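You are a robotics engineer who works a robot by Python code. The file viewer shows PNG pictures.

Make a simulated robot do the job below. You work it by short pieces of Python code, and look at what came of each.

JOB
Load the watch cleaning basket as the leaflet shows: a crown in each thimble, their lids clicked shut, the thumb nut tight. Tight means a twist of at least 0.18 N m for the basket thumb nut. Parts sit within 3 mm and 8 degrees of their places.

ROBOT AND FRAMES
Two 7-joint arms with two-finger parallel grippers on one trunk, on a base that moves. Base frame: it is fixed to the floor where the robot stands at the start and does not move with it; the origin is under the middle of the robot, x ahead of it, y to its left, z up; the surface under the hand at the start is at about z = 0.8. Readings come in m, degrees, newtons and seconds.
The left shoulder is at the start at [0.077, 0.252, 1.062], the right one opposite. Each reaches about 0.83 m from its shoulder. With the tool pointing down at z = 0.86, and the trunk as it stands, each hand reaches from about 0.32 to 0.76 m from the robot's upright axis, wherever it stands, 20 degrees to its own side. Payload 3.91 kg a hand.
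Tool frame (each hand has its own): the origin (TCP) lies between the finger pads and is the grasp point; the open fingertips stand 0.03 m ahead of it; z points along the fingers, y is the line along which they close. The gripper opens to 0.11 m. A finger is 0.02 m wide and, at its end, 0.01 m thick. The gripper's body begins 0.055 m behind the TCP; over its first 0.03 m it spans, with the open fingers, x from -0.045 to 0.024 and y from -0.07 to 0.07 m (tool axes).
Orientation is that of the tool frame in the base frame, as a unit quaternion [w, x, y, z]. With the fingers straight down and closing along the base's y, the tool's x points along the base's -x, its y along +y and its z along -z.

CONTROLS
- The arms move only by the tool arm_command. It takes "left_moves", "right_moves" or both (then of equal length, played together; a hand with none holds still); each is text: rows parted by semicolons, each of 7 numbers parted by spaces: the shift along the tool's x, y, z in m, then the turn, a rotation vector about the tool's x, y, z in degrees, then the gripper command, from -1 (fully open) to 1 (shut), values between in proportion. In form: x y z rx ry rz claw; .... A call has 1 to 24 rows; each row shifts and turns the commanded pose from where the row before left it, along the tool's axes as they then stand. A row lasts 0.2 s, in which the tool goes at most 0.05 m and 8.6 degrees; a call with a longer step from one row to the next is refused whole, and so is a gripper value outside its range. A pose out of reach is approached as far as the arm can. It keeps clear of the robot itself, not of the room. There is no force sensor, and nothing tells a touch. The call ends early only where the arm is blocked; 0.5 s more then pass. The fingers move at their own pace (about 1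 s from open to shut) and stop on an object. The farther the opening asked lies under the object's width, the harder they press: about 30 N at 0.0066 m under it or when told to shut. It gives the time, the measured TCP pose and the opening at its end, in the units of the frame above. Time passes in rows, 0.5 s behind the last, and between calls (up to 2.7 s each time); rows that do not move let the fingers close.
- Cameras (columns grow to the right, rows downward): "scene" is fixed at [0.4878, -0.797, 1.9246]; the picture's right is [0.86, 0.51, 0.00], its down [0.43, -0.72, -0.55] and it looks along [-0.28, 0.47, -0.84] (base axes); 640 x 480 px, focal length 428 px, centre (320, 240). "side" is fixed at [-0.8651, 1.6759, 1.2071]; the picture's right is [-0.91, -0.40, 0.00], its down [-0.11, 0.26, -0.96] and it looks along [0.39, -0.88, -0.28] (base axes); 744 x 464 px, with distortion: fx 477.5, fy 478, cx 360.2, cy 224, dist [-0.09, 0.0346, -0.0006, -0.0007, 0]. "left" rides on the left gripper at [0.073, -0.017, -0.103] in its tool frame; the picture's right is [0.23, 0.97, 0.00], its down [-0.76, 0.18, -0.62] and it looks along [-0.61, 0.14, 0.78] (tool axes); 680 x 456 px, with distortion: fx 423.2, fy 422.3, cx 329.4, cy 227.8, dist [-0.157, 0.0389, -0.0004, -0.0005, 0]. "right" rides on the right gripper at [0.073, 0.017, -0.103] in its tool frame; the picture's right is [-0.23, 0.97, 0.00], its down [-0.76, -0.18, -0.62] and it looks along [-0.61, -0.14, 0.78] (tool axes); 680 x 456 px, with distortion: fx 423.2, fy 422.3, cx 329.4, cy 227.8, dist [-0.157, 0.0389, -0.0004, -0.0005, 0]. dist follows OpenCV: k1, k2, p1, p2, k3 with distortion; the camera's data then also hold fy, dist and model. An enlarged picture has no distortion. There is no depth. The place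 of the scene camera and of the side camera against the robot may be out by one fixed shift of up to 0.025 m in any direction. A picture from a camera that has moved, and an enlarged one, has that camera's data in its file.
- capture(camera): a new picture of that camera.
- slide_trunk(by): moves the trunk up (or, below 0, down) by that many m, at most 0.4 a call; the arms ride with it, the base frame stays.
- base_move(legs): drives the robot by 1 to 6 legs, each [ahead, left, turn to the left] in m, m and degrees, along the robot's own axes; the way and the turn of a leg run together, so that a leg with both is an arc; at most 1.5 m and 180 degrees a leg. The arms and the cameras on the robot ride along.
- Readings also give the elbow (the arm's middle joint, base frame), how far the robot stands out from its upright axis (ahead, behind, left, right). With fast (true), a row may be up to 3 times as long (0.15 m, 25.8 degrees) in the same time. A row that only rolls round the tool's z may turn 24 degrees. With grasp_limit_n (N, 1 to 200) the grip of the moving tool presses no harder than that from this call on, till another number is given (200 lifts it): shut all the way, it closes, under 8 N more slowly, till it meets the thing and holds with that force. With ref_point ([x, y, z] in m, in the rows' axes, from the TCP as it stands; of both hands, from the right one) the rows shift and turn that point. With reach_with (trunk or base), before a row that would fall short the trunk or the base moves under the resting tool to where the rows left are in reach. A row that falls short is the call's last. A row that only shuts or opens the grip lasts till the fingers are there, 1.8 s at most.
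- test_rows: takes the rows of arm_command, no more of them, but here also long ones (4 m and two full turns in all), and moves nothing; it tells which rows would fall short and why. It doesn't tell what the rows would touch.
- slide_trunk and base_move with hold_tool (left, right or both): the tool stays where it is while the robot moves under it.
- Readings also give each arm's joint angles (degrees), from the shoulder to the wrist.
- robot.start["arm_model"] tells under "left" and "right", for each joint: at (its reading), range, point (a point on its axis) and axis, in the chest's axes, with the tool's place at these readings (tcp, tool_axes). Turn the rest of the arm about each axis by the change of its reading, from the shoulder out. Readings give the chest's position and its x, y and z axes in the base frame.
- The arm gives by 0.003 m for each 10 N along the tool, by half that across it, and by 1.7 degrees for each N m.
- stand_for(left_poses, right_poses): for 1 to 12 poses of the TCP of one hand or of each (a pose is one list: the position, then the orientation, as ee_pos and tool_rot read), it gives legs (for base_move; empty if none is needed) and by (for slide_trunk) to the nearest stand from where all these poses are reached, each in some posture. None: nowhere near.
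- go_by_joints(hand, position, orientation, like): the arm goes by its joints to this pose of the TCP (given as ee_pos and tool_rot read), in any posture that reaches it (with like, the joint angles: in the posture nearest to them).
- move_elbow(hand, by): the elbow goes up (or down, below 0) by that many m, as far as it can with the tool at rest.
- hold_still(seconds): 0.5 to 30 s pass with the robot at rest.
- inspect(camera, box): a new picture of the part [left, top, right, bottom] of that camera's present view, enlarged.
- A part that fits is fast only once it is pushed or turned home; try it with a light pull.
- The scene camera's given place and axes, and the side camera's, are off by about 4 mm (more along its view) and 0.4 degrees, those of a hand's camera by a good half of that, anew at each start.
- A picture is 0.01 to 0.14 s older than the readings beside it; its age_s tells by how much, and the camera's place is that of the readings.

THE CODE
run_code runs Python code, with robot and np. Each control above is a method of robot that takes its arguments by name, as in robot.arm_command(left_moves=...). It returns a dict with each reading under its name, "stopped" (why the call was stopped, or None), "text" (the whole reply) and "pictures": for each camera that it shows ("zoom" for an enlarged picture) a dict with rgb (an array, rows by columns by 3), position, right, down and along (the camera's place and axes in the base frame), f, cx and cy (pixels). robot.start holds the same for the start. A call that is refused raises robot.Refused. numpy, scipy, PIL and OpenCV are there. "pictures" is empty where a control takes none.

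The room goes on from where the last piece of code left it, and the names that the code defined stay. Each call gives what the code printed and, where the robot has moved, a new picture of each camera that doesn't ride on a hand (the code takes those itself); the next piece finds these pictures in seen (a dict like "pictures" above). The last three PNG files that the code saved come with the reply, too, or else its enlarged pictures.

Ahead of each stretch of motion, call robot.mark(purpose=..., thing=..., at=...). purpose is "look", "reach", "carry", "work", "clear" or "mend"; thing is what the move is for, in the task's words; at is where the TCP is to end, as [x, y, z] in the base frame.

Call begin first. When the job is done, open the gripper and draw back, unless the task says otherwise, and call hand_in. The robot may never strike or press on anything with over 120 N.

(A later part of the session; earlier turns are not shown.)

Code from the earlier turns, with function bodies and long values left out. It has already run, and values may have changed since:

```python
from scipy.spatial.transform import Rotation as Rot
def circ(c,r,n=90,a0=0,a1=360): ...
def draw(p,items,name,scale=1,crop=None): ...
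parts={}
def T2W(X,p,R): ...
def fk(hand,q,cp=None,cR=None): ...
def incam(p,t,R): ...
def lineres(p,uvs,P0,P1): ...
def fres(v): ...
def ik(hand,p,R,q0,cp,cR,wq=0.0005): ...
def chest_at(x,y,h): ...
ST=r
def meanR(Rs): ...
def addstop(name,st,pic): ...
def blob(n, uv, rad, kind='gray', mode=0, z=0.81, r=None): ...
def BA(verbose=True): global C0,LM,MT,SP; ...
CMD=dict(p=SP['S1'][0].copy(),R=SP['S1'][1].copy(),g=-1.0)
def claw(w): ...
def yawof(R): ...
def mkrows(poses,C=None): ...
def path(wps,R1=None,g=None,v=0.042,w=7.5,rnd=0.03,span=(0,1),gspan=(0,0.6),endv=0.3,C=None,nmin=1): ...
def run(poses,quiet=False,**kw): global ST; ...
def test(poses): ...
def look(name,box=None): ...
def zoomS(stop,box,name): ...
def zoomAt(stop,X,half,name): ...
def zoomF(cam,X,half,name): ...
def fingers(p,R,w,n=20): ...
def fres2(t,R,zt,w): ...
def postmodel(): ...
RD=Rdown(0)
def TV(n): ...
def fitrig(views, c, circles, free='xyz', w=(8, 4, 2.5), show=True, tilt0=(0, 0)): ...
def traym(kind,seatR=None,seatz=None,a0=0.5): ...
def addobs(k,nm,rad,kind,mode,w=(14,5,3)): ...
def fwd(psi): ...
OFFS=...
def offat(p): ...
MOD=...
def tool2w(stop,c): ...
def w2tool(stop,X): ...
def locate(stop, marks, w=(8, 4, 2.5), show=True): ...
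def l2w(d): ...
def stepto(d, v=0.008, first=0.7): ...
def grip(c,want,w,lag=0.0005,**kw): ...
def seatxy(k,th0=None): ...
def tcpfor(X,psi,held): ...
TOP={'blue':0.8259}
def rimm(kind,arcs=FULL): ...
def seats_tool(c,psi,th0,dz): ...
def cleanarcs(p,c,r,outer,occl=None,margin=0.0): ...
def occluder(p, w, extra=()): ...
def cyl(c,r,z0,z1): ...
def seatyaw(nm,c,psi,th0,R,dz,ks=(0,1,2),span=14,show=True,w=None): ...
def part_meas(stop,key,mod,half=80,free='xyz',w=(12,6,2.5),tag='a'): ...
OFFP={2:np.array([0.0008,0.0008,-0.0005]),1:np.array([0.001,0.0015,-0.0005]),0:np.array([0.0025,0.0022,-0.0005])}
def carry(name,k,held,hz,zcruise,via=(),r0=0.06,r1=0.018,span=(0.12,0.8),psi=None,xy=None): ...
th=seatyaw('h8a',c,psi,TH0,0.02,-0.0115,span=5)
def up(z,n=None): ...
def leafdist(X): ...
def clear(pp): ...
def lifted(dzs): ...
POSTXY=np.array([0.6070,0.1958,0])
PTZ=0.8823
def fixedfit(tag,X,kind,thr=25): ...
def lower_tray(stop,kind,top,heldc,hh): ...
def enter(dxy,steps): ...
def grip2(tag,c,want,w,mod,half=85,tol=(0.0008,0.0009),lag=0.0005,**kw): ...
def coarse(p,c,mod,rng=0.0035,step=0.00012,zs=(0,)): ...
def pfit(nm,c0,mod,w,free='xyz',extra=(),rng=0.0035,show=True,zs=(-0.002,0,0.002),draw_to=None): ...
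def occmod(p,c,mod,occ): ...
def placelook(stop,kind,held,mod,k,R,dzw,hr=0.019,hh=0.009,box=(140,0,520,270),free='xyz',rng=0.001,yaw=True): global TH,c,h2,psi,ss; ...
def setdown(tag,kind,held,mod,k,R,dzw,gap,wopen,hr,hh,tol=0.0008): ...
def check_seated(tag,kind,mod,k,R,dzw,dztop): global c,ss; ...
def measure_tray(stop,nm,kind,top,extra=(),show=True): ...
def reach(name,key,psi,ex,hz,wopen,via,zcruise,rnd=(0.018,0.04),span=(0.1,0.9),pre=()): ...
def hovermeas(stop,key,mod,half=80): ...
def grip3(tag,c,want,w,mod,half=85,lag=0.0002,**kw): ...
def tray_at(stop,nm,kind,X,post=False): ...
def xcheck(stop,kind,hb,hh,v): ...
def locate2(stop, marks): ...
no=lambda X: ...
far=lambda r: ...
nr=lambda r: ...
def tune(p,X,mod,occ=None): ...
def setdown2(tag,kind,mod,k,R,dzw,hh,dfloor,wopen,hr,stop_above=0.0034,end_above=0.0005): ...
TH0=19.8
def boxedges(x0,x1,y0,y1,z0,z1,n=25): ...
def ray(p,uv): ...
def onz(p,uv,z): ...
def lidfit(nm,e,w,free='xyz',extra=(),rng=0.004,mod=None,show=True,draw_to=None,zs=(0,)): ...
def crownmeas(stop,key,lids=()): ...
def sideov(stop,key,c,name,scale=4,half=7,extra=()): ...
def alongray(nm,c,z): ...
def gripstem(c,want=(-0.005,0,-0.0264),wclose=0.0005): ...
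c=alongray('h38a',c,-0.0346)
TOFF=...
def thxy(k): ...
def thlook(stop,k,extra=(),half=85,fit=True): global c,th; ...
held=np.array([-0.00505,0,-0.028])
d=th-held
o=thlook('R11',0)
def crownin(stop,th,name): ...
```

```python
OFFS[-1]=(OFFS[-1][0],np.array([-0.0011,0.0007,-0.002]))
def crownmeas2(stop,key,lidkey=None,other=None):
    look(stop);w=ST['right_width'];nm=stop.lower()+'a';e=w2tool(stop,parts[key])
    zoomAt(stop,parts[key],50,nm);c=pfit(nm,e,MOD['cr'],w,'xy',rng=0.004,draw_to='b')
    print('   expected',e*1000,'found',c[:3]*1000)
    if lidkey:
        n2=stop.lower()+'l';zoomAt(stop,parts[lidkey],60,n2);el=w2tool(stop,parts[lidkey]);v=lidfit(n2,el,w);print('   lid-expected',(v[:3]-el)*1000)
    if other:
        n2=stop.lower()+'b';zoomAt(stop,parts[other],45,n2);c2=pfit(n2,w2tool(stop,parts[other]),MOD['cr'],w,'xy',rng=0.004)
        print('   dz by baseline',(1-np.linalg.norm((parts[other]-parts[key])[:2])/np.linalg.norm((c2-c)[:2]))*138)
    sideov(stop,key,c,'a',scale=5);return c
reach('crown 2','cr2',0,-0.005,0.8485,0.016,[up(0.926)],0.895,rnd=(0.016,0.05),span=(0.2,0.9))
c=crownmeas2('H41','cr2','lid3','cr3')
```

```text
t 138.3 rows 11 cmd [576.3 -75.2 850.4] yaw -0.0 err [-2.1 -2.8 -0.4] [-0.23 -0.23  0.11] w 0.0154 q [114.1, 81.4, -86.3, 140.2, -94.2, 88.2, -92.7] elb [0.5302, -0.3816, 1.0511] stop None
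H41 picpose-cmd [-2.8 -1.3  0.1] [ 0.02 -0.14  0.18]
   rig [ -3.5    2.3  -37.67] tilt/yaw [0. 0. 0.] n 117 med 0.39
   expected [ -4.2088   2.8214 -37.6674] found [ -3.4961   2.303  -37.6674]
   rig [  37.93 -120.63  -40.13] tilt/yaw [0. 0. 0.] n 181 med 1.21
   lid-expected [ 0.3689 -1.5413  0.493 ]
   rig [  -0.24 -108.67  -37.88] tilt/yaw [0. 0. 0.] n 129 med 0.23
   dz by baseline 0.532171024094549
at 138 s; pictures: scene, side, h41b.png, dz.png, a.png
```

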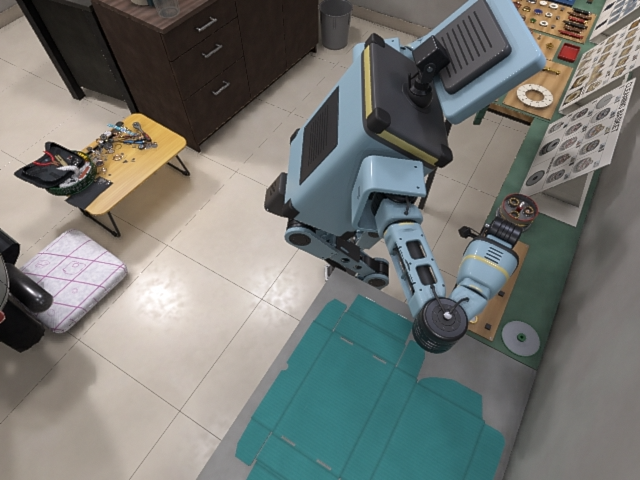

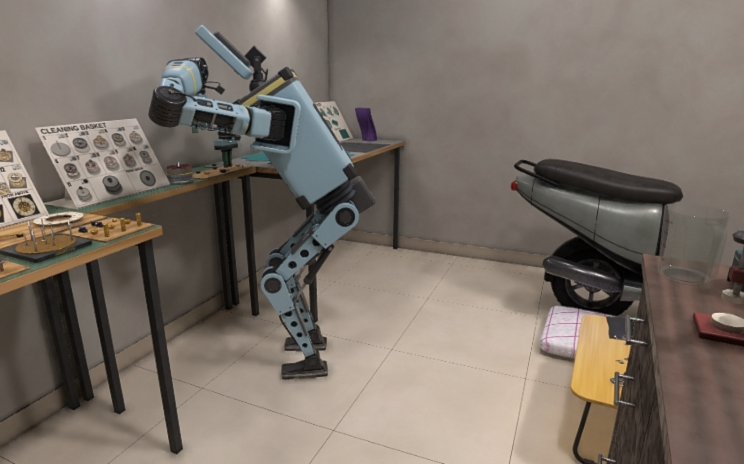

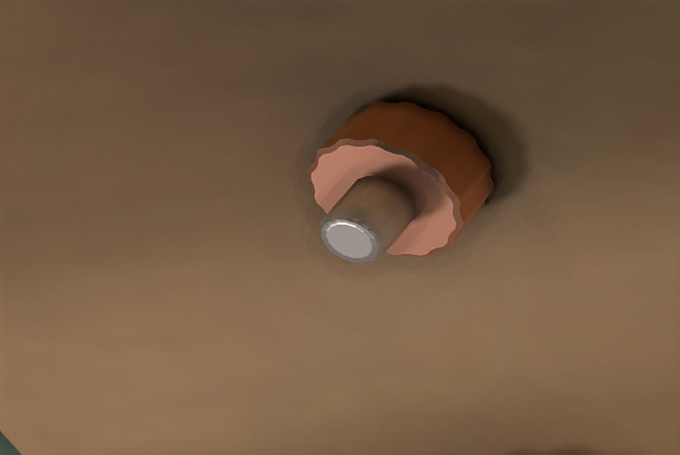

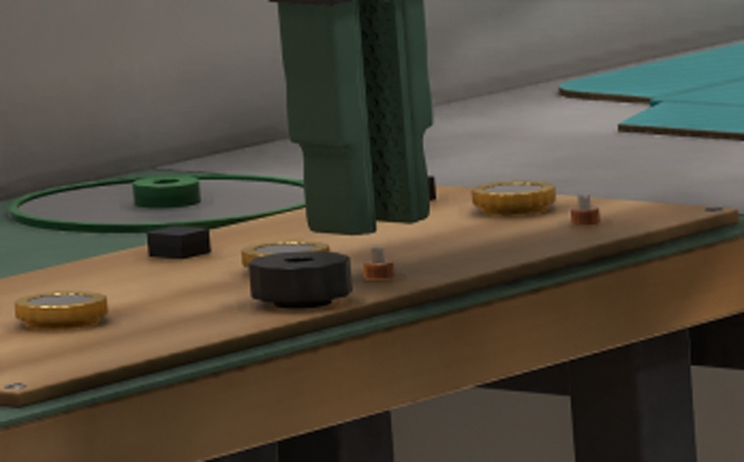

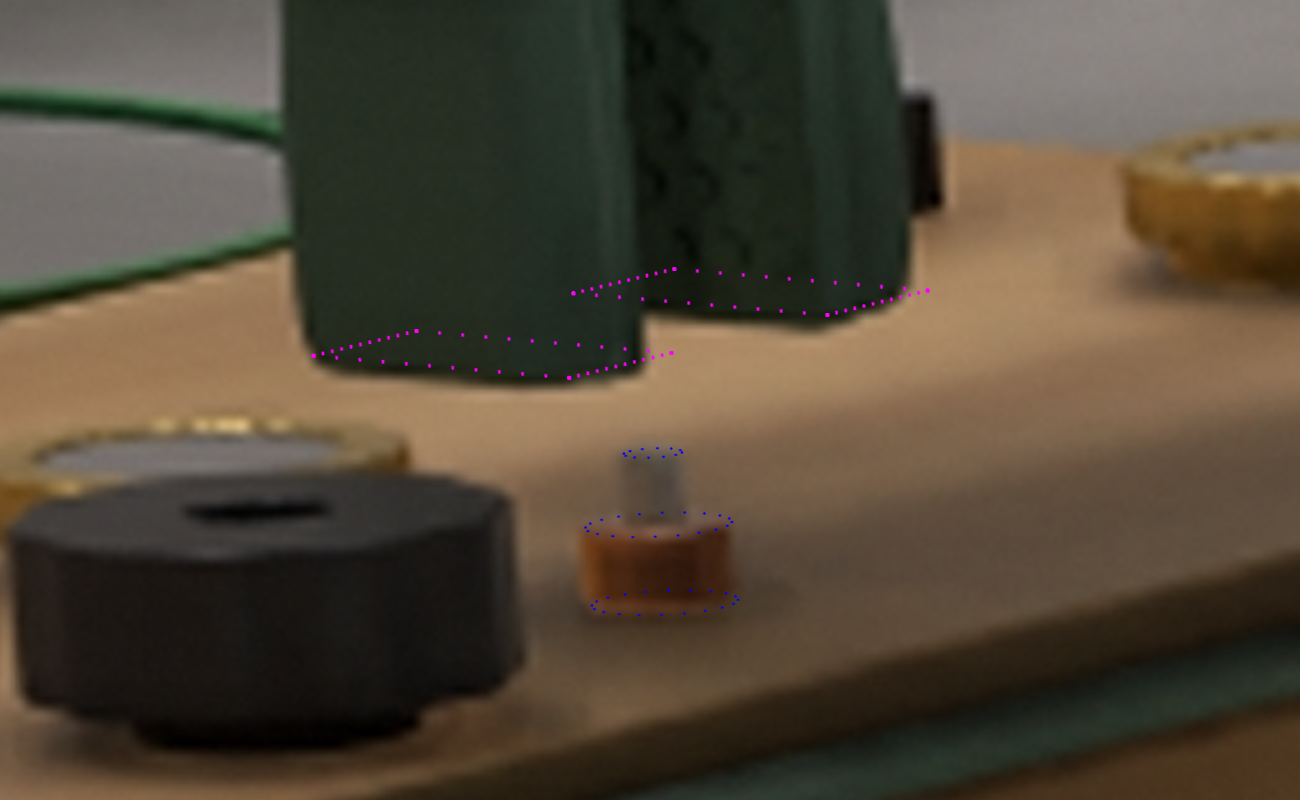

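```python
def gripstem(d,wpre=0.0088,wclose=0.0005):
    D=l2w(d);p0=CMD['p'];R=CMD['R']
    run([(p0+D*[0.9,0.9,0.3],R,claw(0.012)),(p0+D*[1,1,0.78],R,claw(wpre)),(p0+D,R,claw(wpre)),(p0+D,R,claw(wpre)),(p0+D,R,claw(wclose))])
def heldcrown(stop,key,z):
    look(stop);nm=stop.lower()+'a';want=np.array([-0.005,0,z]);zoomAt(stop,tool2w(stop,want),50,nm)
    v=pfit(nm,want,MOD['cr'][1:],ST['right_width'],'xy',rng=0.002)[:3]
    draw(TV(nm),[circ(v,.0018,30),circ(v-[0,0,.0048],.0045,50),circ(v-[0,0,.0093],.0045,50)],'b',2)
    sideov(stop,key,v,'a',scale=5);return v
c=alongray('h41a',c,-0.0371)
o=(parts['cr2']-CMD['R']@RD.T@c[:3])-CMD['p'];OFFS.append((parts['cr2'],(o+[-0.0013,0.0007,-0.0015])/2));print(o*1000,c*1000)
gripstem(np.array([0.0010,0.0019,-0.0101]))
held=heldcrown('G14','cr2',-0.027);print(held*1000)
```

```text
[-2.7993 -1.6814 -0.7392] [ -3.7737   2.3704 -37.1   ]
t 139.6 rows 5 cmd [577.3 -73.3 840.3] yaw -0.0 err [-2.2  0.7  0.3] [-0.23  0.   -0.46] w 0.0025 q [112.6, 80.3, -87.1, 139.5, -96.1, 87.1, -91.7] elb [0.5357, -0.3768, 1.0486] stop None
G14 picpose-cmd [-2.8  0.9 -1.6] [-0.12 -0.06 -0.27]
   rig [ -5.02   0.17 -27.  ] tilt/yaw [0. 0. 0.] n 14 med 0.41
[ -5.0248   0.1744 -27.    ]
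at 140 s; pictures: scene, side, b.png, dz.png, a.png
```

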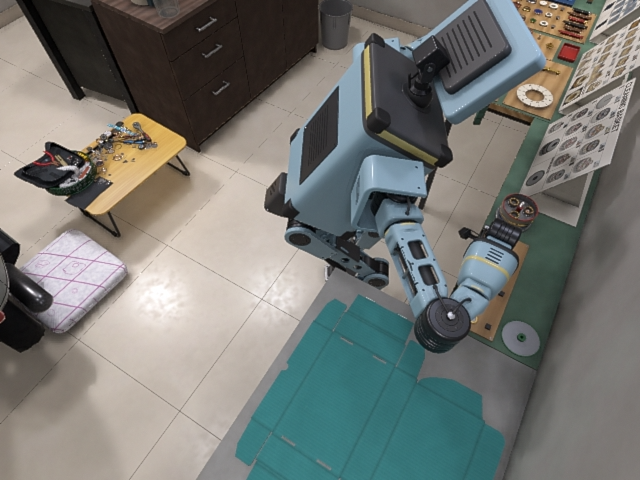

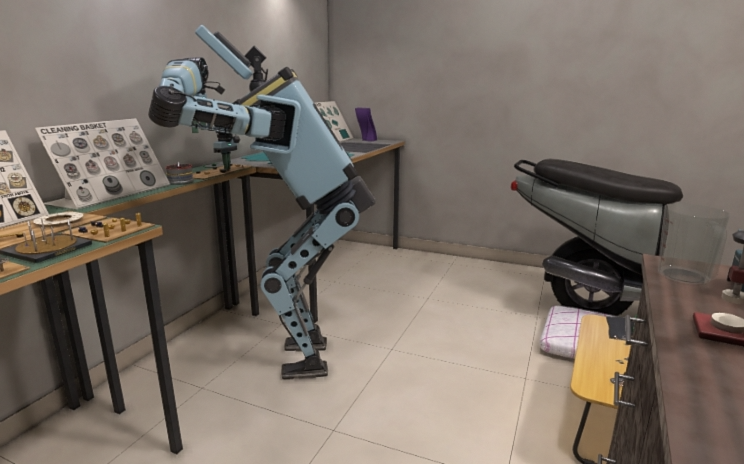

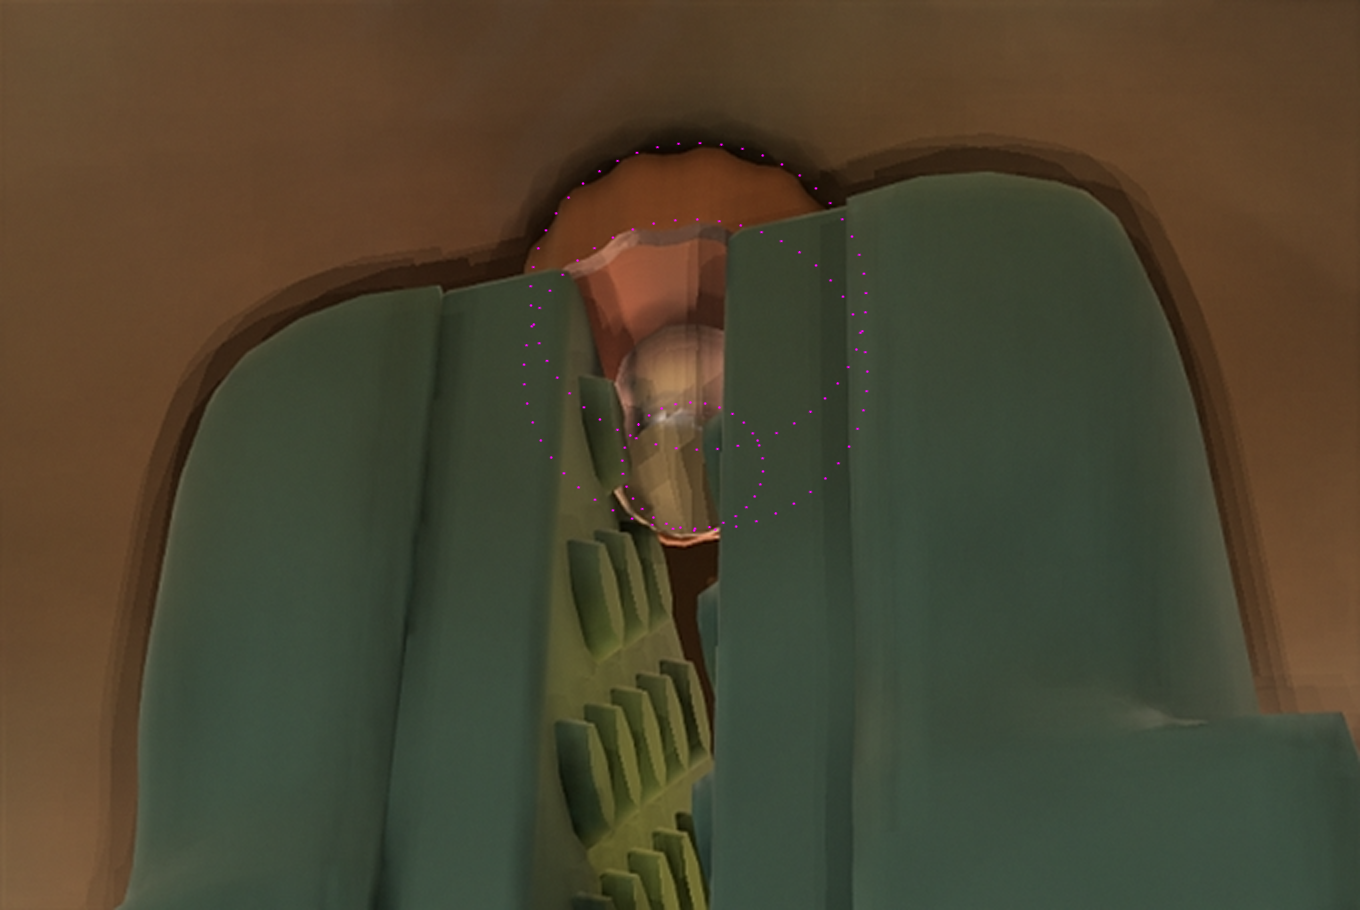

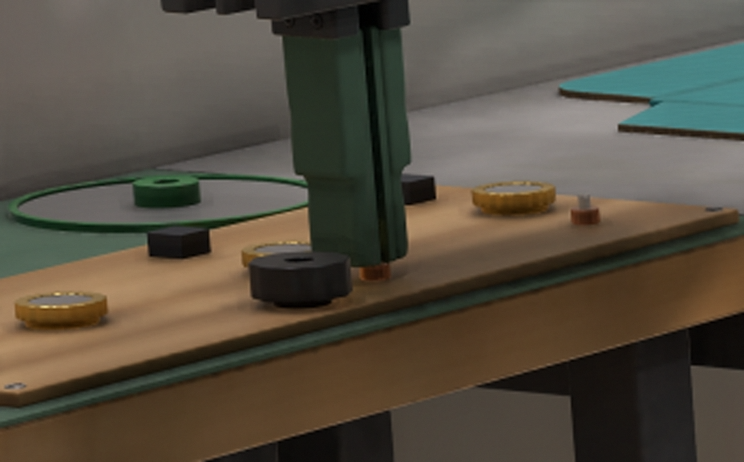

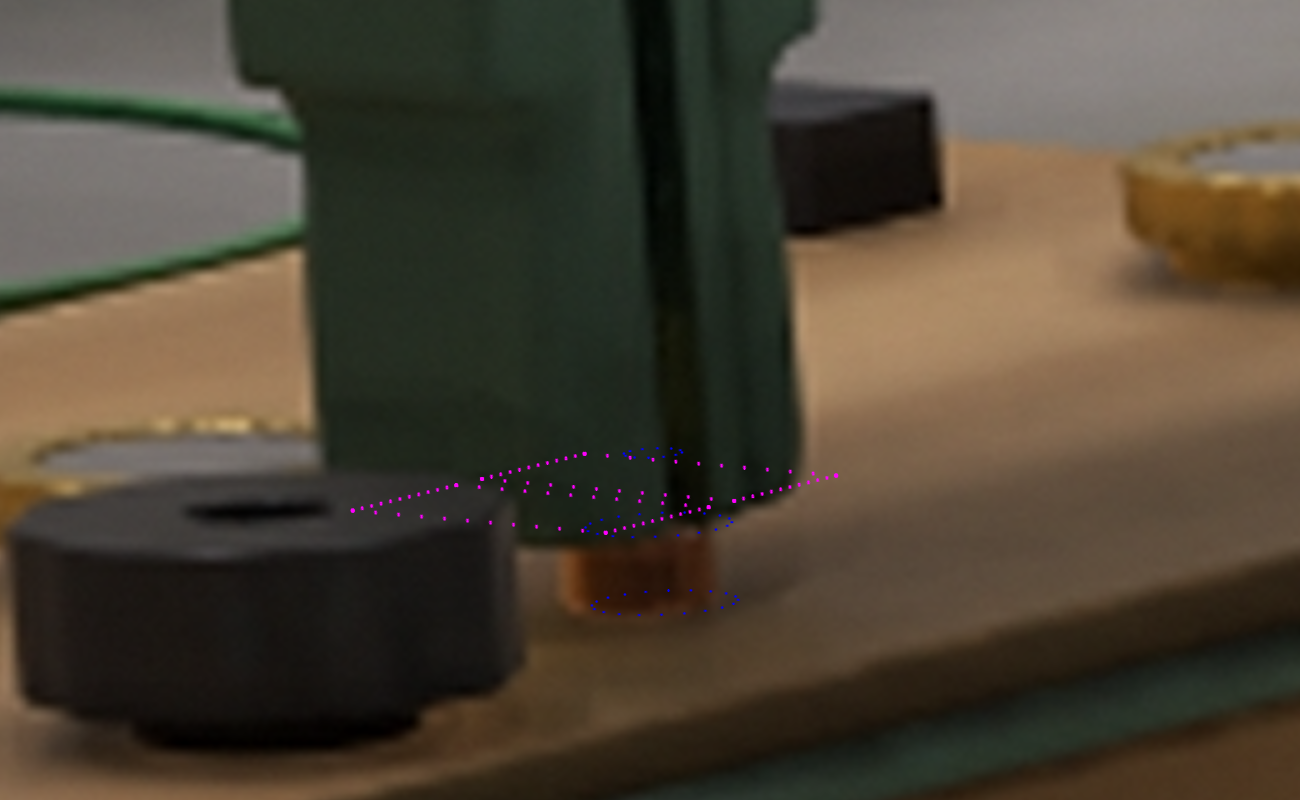

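```python
held=np.array([-0.0051,0,-0.0263])
OFFP[2]=np.array([0.0,0.001,-0.001])
carry('crown 2',2,held,0.8968,0.918,r0=0.07,r1=0.014,xy=thxy(2),psi=0)
OFFP[2]=thlook('H42',2,[cyl(held,.005,held[2]-.0096,held[2])]);print(OFFP[2]*1000)
```

```text
t 142.2 rows 10 cmd [606.9 165.8 897.8] yaw -0.0 err [-0.8 -1.4  0.9] [-0.23  0.   -0.46] w 0.0025 q [122.9, 35.0, -86.0, 108.3, -88.2, 94.2, -77.6] elb [0.6406, -0.1403, 1.0681] stop None
H42 picpose-cmd [-2.2 -3.1 -0.9] [-0.24 -0.01 -0.31]
   rig [  1.14  31.82 -33.8 ] tilt/yaw [0. 0. 0.] n 115 med 0.24
   tray in world by readings [606.72 195.22 863.87]
   rig [ -4.19   2.77 -41.8 ] tilt/yaw [0. 0. 0.] n 139 med 0.49
   thimble by tray [ -4.1064   2.8238 -41.7969] fit [ -4.1939   2.7708 -41.7969]
[-0.9936 -1.8238 -0.0031]
at 142 s; pictures: scene, side, h42a.png, h42b.png, a.png
```

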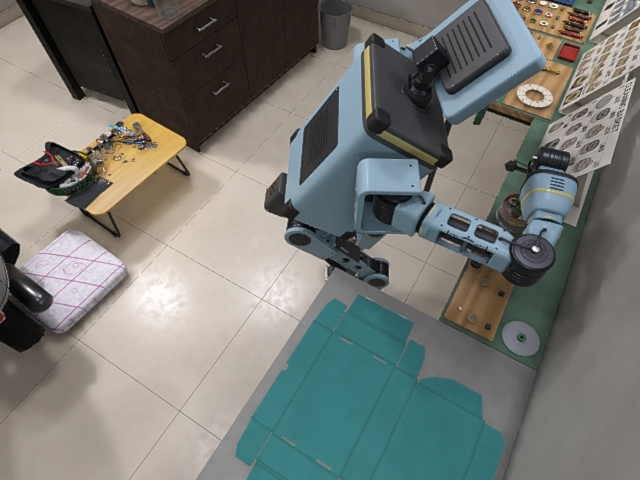

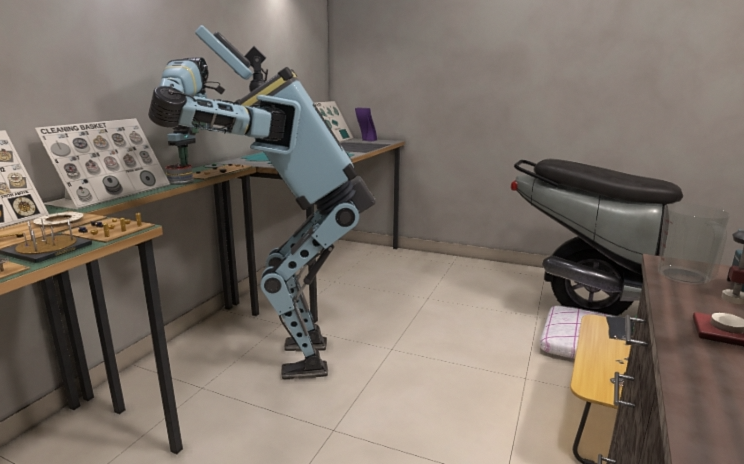

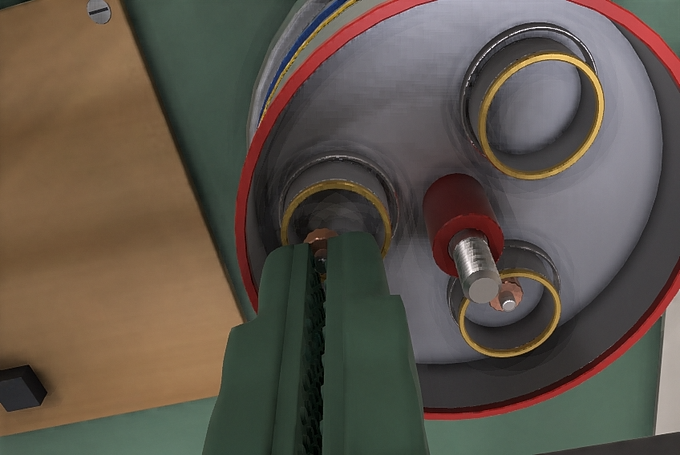

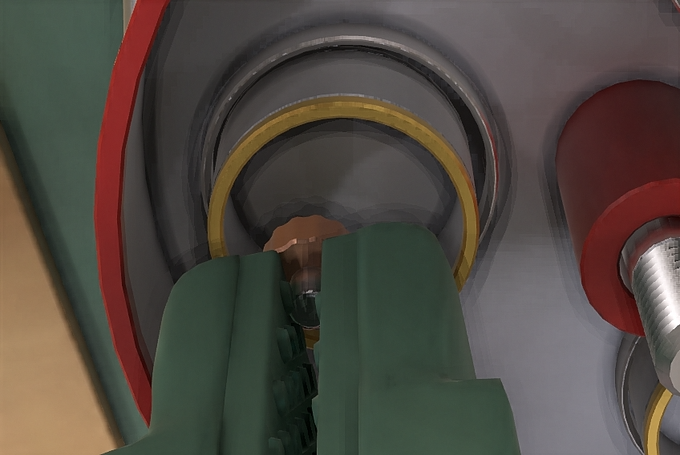

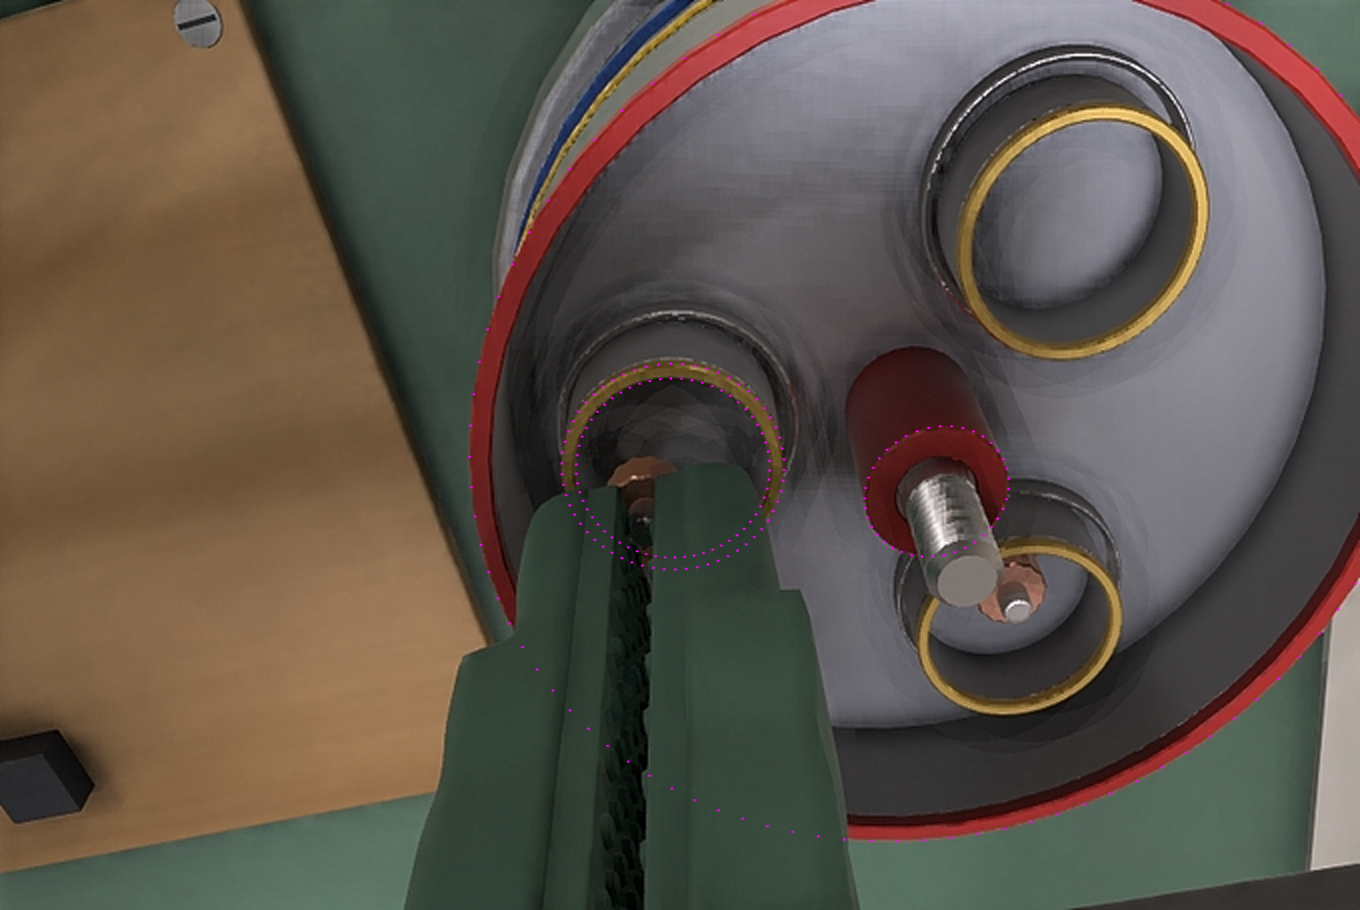

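```python
d=th-held;d[2]=th[2]+0.030+0.001;d[:2]*=0.8;print(d*1000)
run(stepto(d))
o=thlook('H43',2,[cyl(held,.005,held[2]-.0096,held[2])]);print(o*1000,(th-held)*1000)
```

```text
[  0.7249   2.2166 -10.7969]
t 143.0 rows 3 cmd [607.6 168.  887. ] yaw -0.0 err [-0.6 -0.   0.2] [-0.11  0.   -0.46] w 0.0025 q [121.8, 34.3, -86.5, 107.5, -89.5, 93.3, -77.9] elb [0.64, -0.1393, 1.0602] stop None
H43 picpose-cmd [-0.3  1.  -0.4] [-0.11 -0.06 -0.31]
   rig [ -0.27  27.65 -22.86] tilt/yaw [0. 0. 0.] n 97 med 0.23
   tray in world by readings [607.09 196.12 863.99]
   rig [ -5.84  -1.18 -30.86] tilt/yaw [0. 0. 0.] n 85 med 0.48
   thimble by tray [ -5.5181  -1.343  -30.8638] fit [ -5.8427  -1.1783 -30.8638]
[-0.3069  0.1264 -0.1393] [-0.7427 -1.1783 -4.5638]
at 143 s; pictures: scene, side, h43a.png, h43b.png, a.png
```

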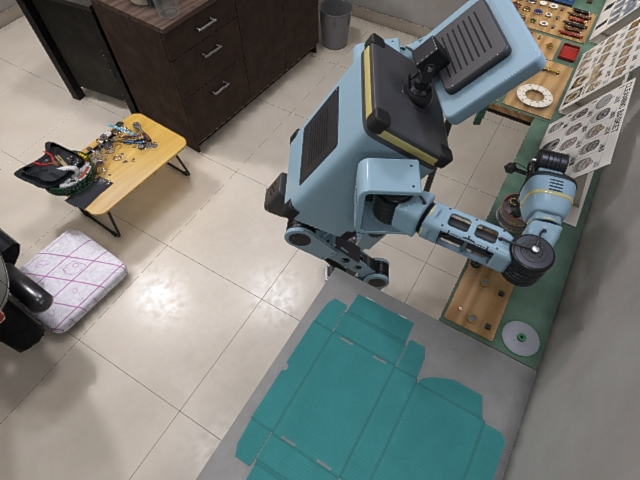

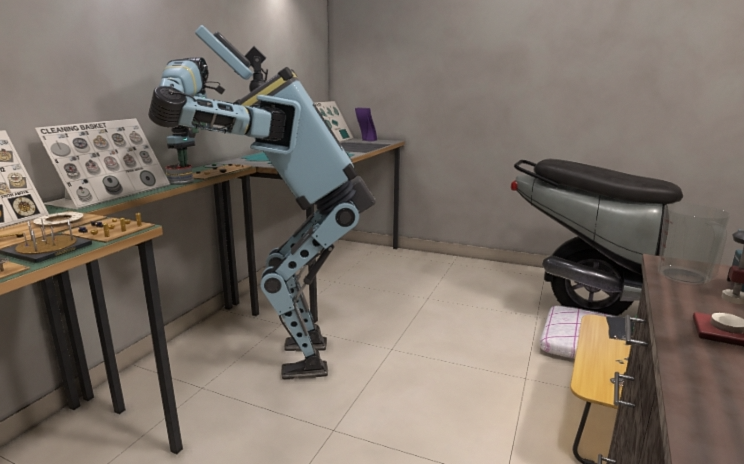

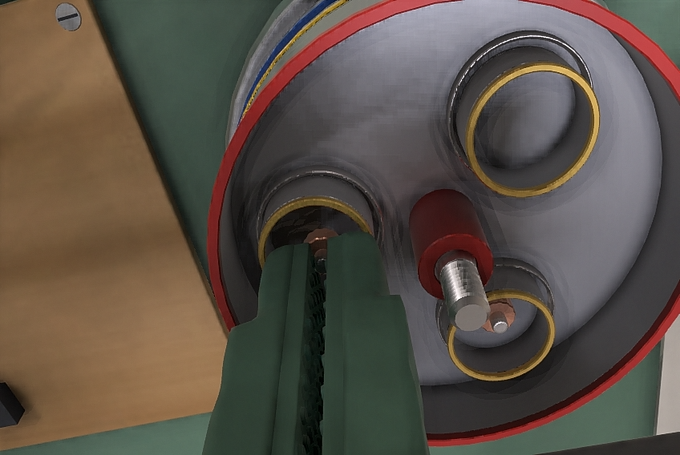

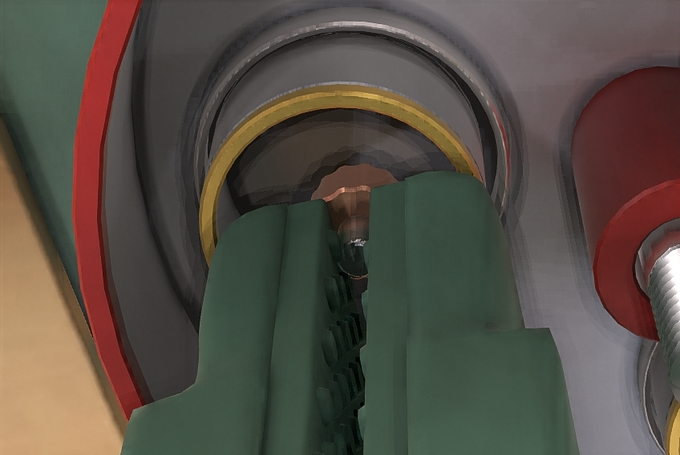

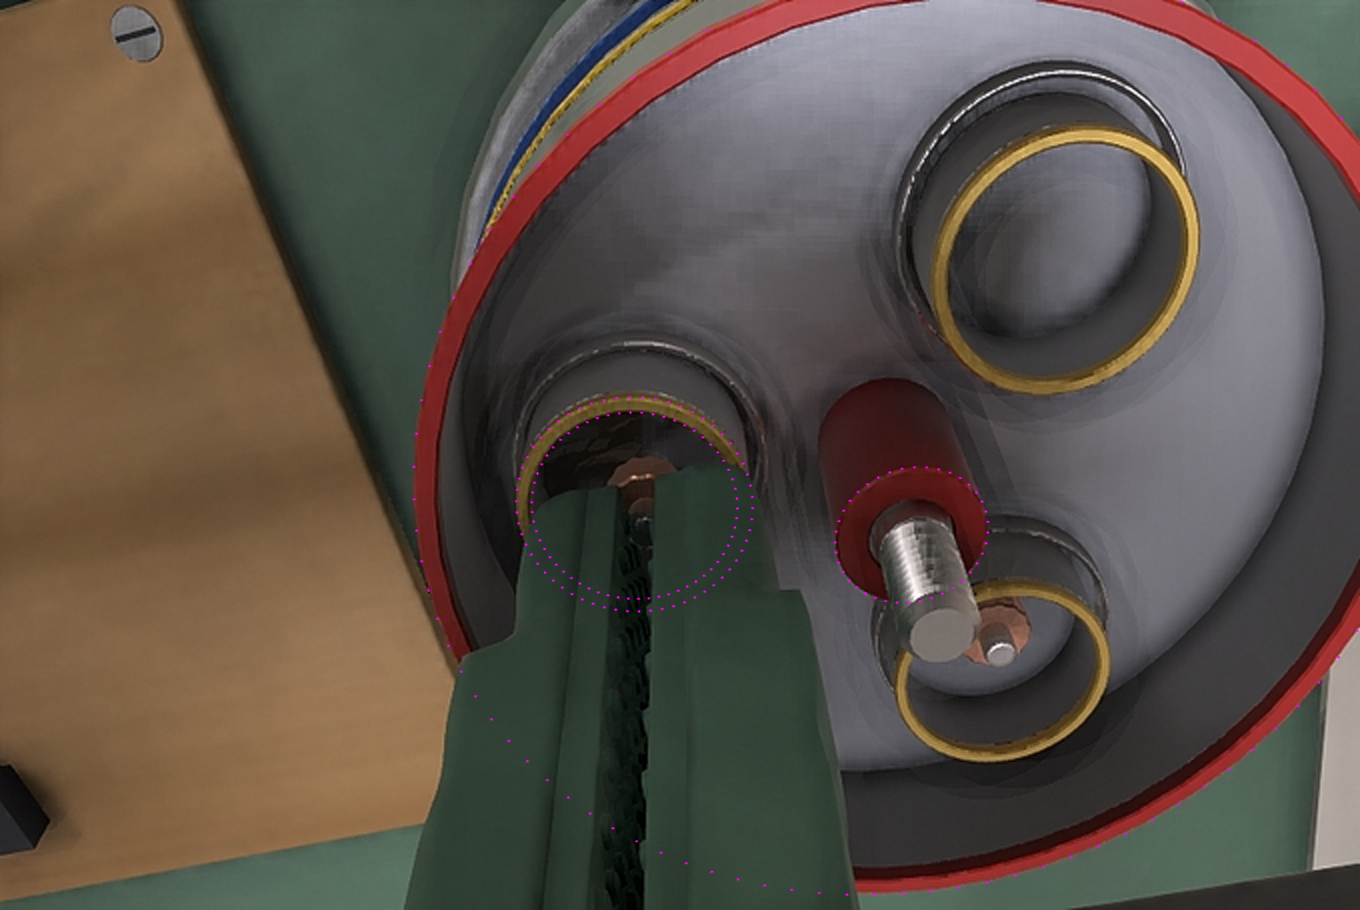

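```python
run([(CMD['p'],CMD['R'],claw(0.011))])
o=thlook('R12',2)
v=crownin('R12',th,'b')
```

```text
t 143.5 rows 1 cmd [607.6 168.  887. ] yaw -0.0 err [-0.9  0.2  0.2] [ 0.11 -0.23  0.11] w 0.0108 q [121.8, 34.4, -86.5, 107.6, -89.6, 93.2, -78.3] elb [0.64, -0.1393, 1.0602] stop None
R12 picpose-cmd [-1.7  0.3  0.4] [ 0.02 -0.16  0.22]
   rig [  0.29  27.37 -23.07] tilt/yaw [0. 0. 0.] n 99 med 0.24
   tray in world by readings [606.56 195.66 864.26]
   rig [ -5.7   -1.96 -31.07] tilt/yaw [0. 0. 0.] n 126 med 0.47
   thimble by tray [ -4.9531  -1.6263 -31.0705] fit [ -5.7042  -1.9583 -31.0705]
   rig [ -4.88  -0.67 -34.97] tilt/yaw [0. 0. 0.] n 38 med 0.40
   crown-thimble [0.8257 1.2889 0.    ]
at 144 s; pictures: scene, side, a.png, r12c.png, b.png
```

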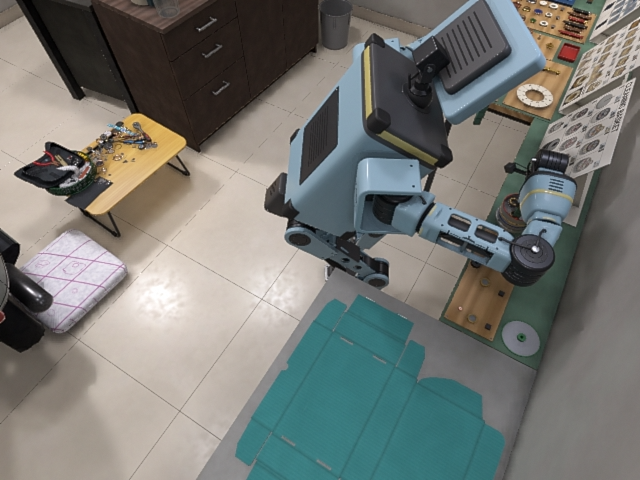

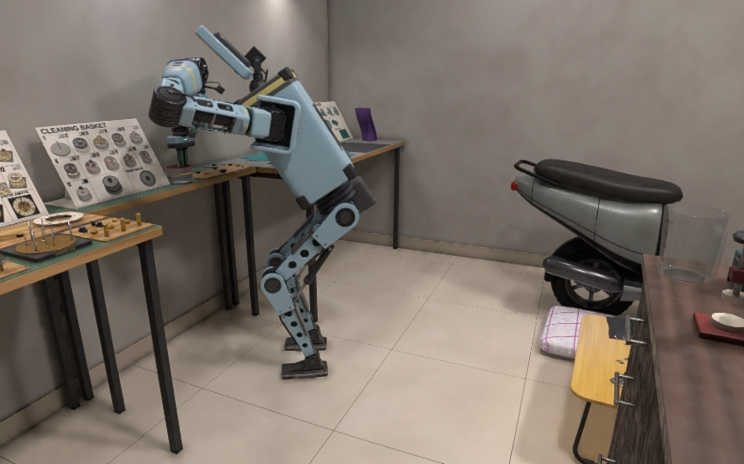

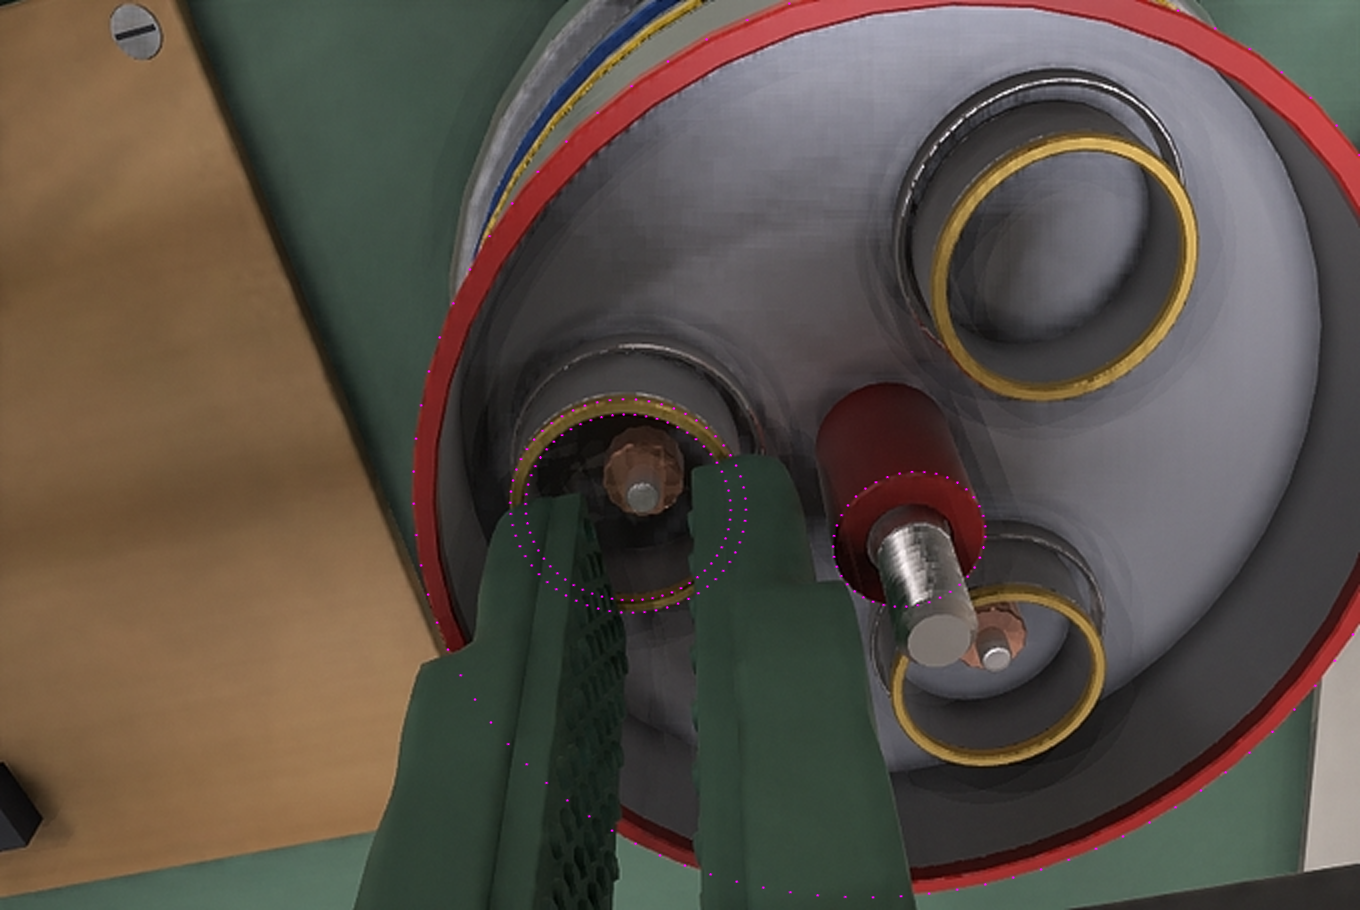

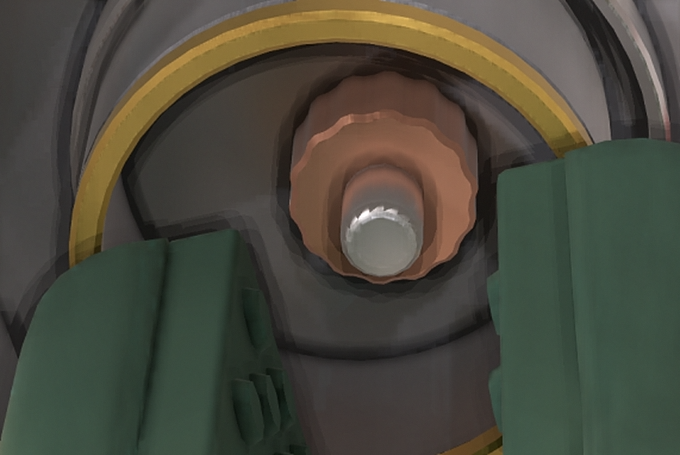

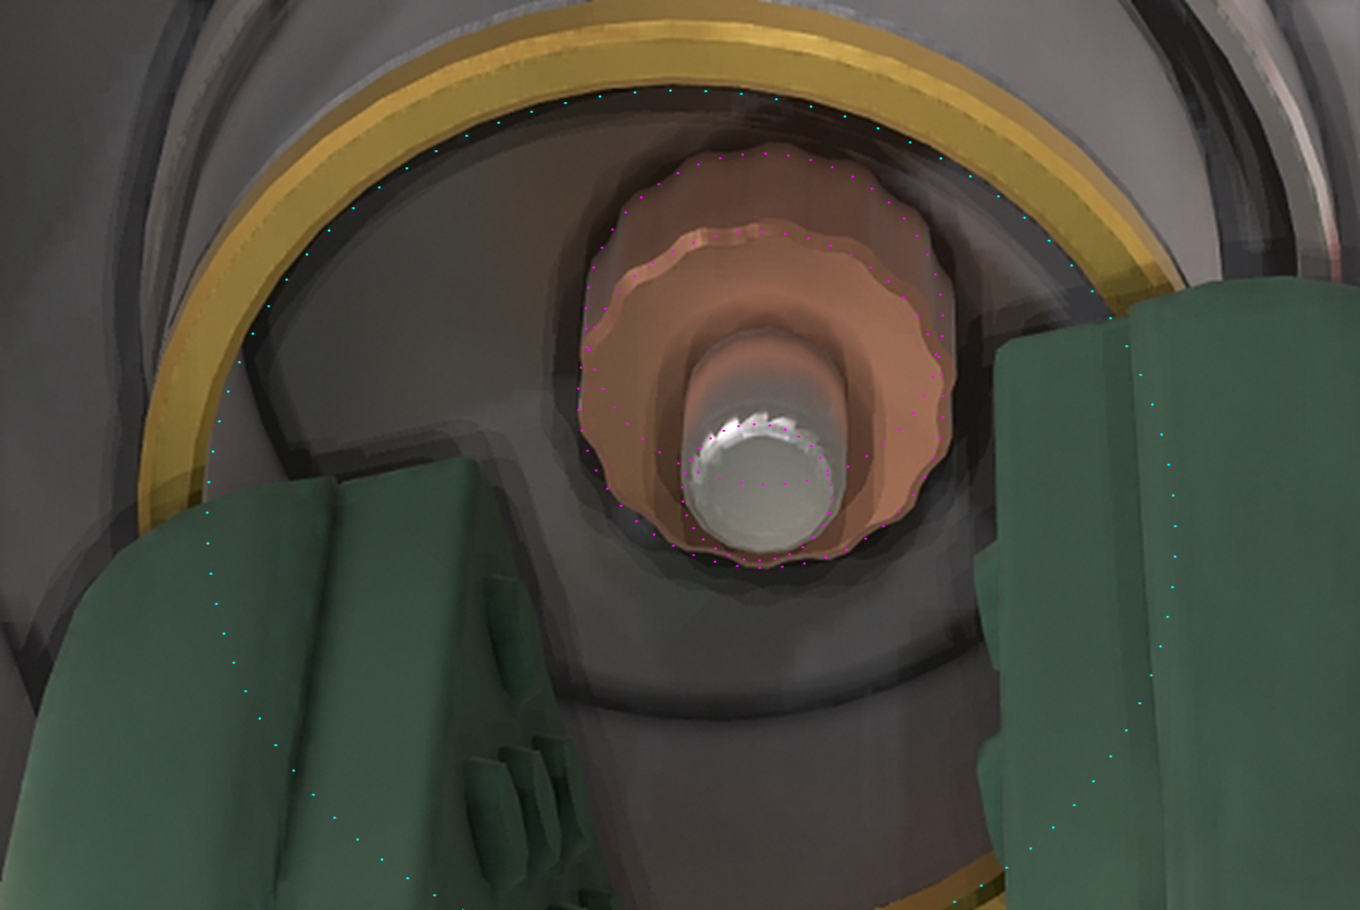

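```python
reach('crown 3','cr3',-15,-0.005,0.8485,0.016,[up(0.916)],0.890,rnd=(0.018,0.05),span=(0.2,0.9))
c=crownmeas2('H44','cr3',None,'cr3' and None)
```

```text
t 147.0 rows 13 cmd [ 580.1 -187.2  849.8] yaw -15.0 err [-0.6  2.3 -2.4] [ 0.13  0.1  -0.06] w 0.0153 q [117.0, 103.7, -90.7, 139.3, -93.4, 85.2, -100.7] elb [0.4199, -0.4482, 1.0668] stop None
H44 picpose-cmd [-1.2  2.2 -2.1] [0.21 0.16 0.06]
   rig [ -5.19  -1.52 -34.96] tilt/yaw [0. 0. 0.] n 105 med 0.48
   expected [ -5.194   -1.6175 -34.9586] found [ -5.1894  -1.5212 -34.9586]
at 147 s; pictures: scene, side, b.png, dz.png, a.png
```

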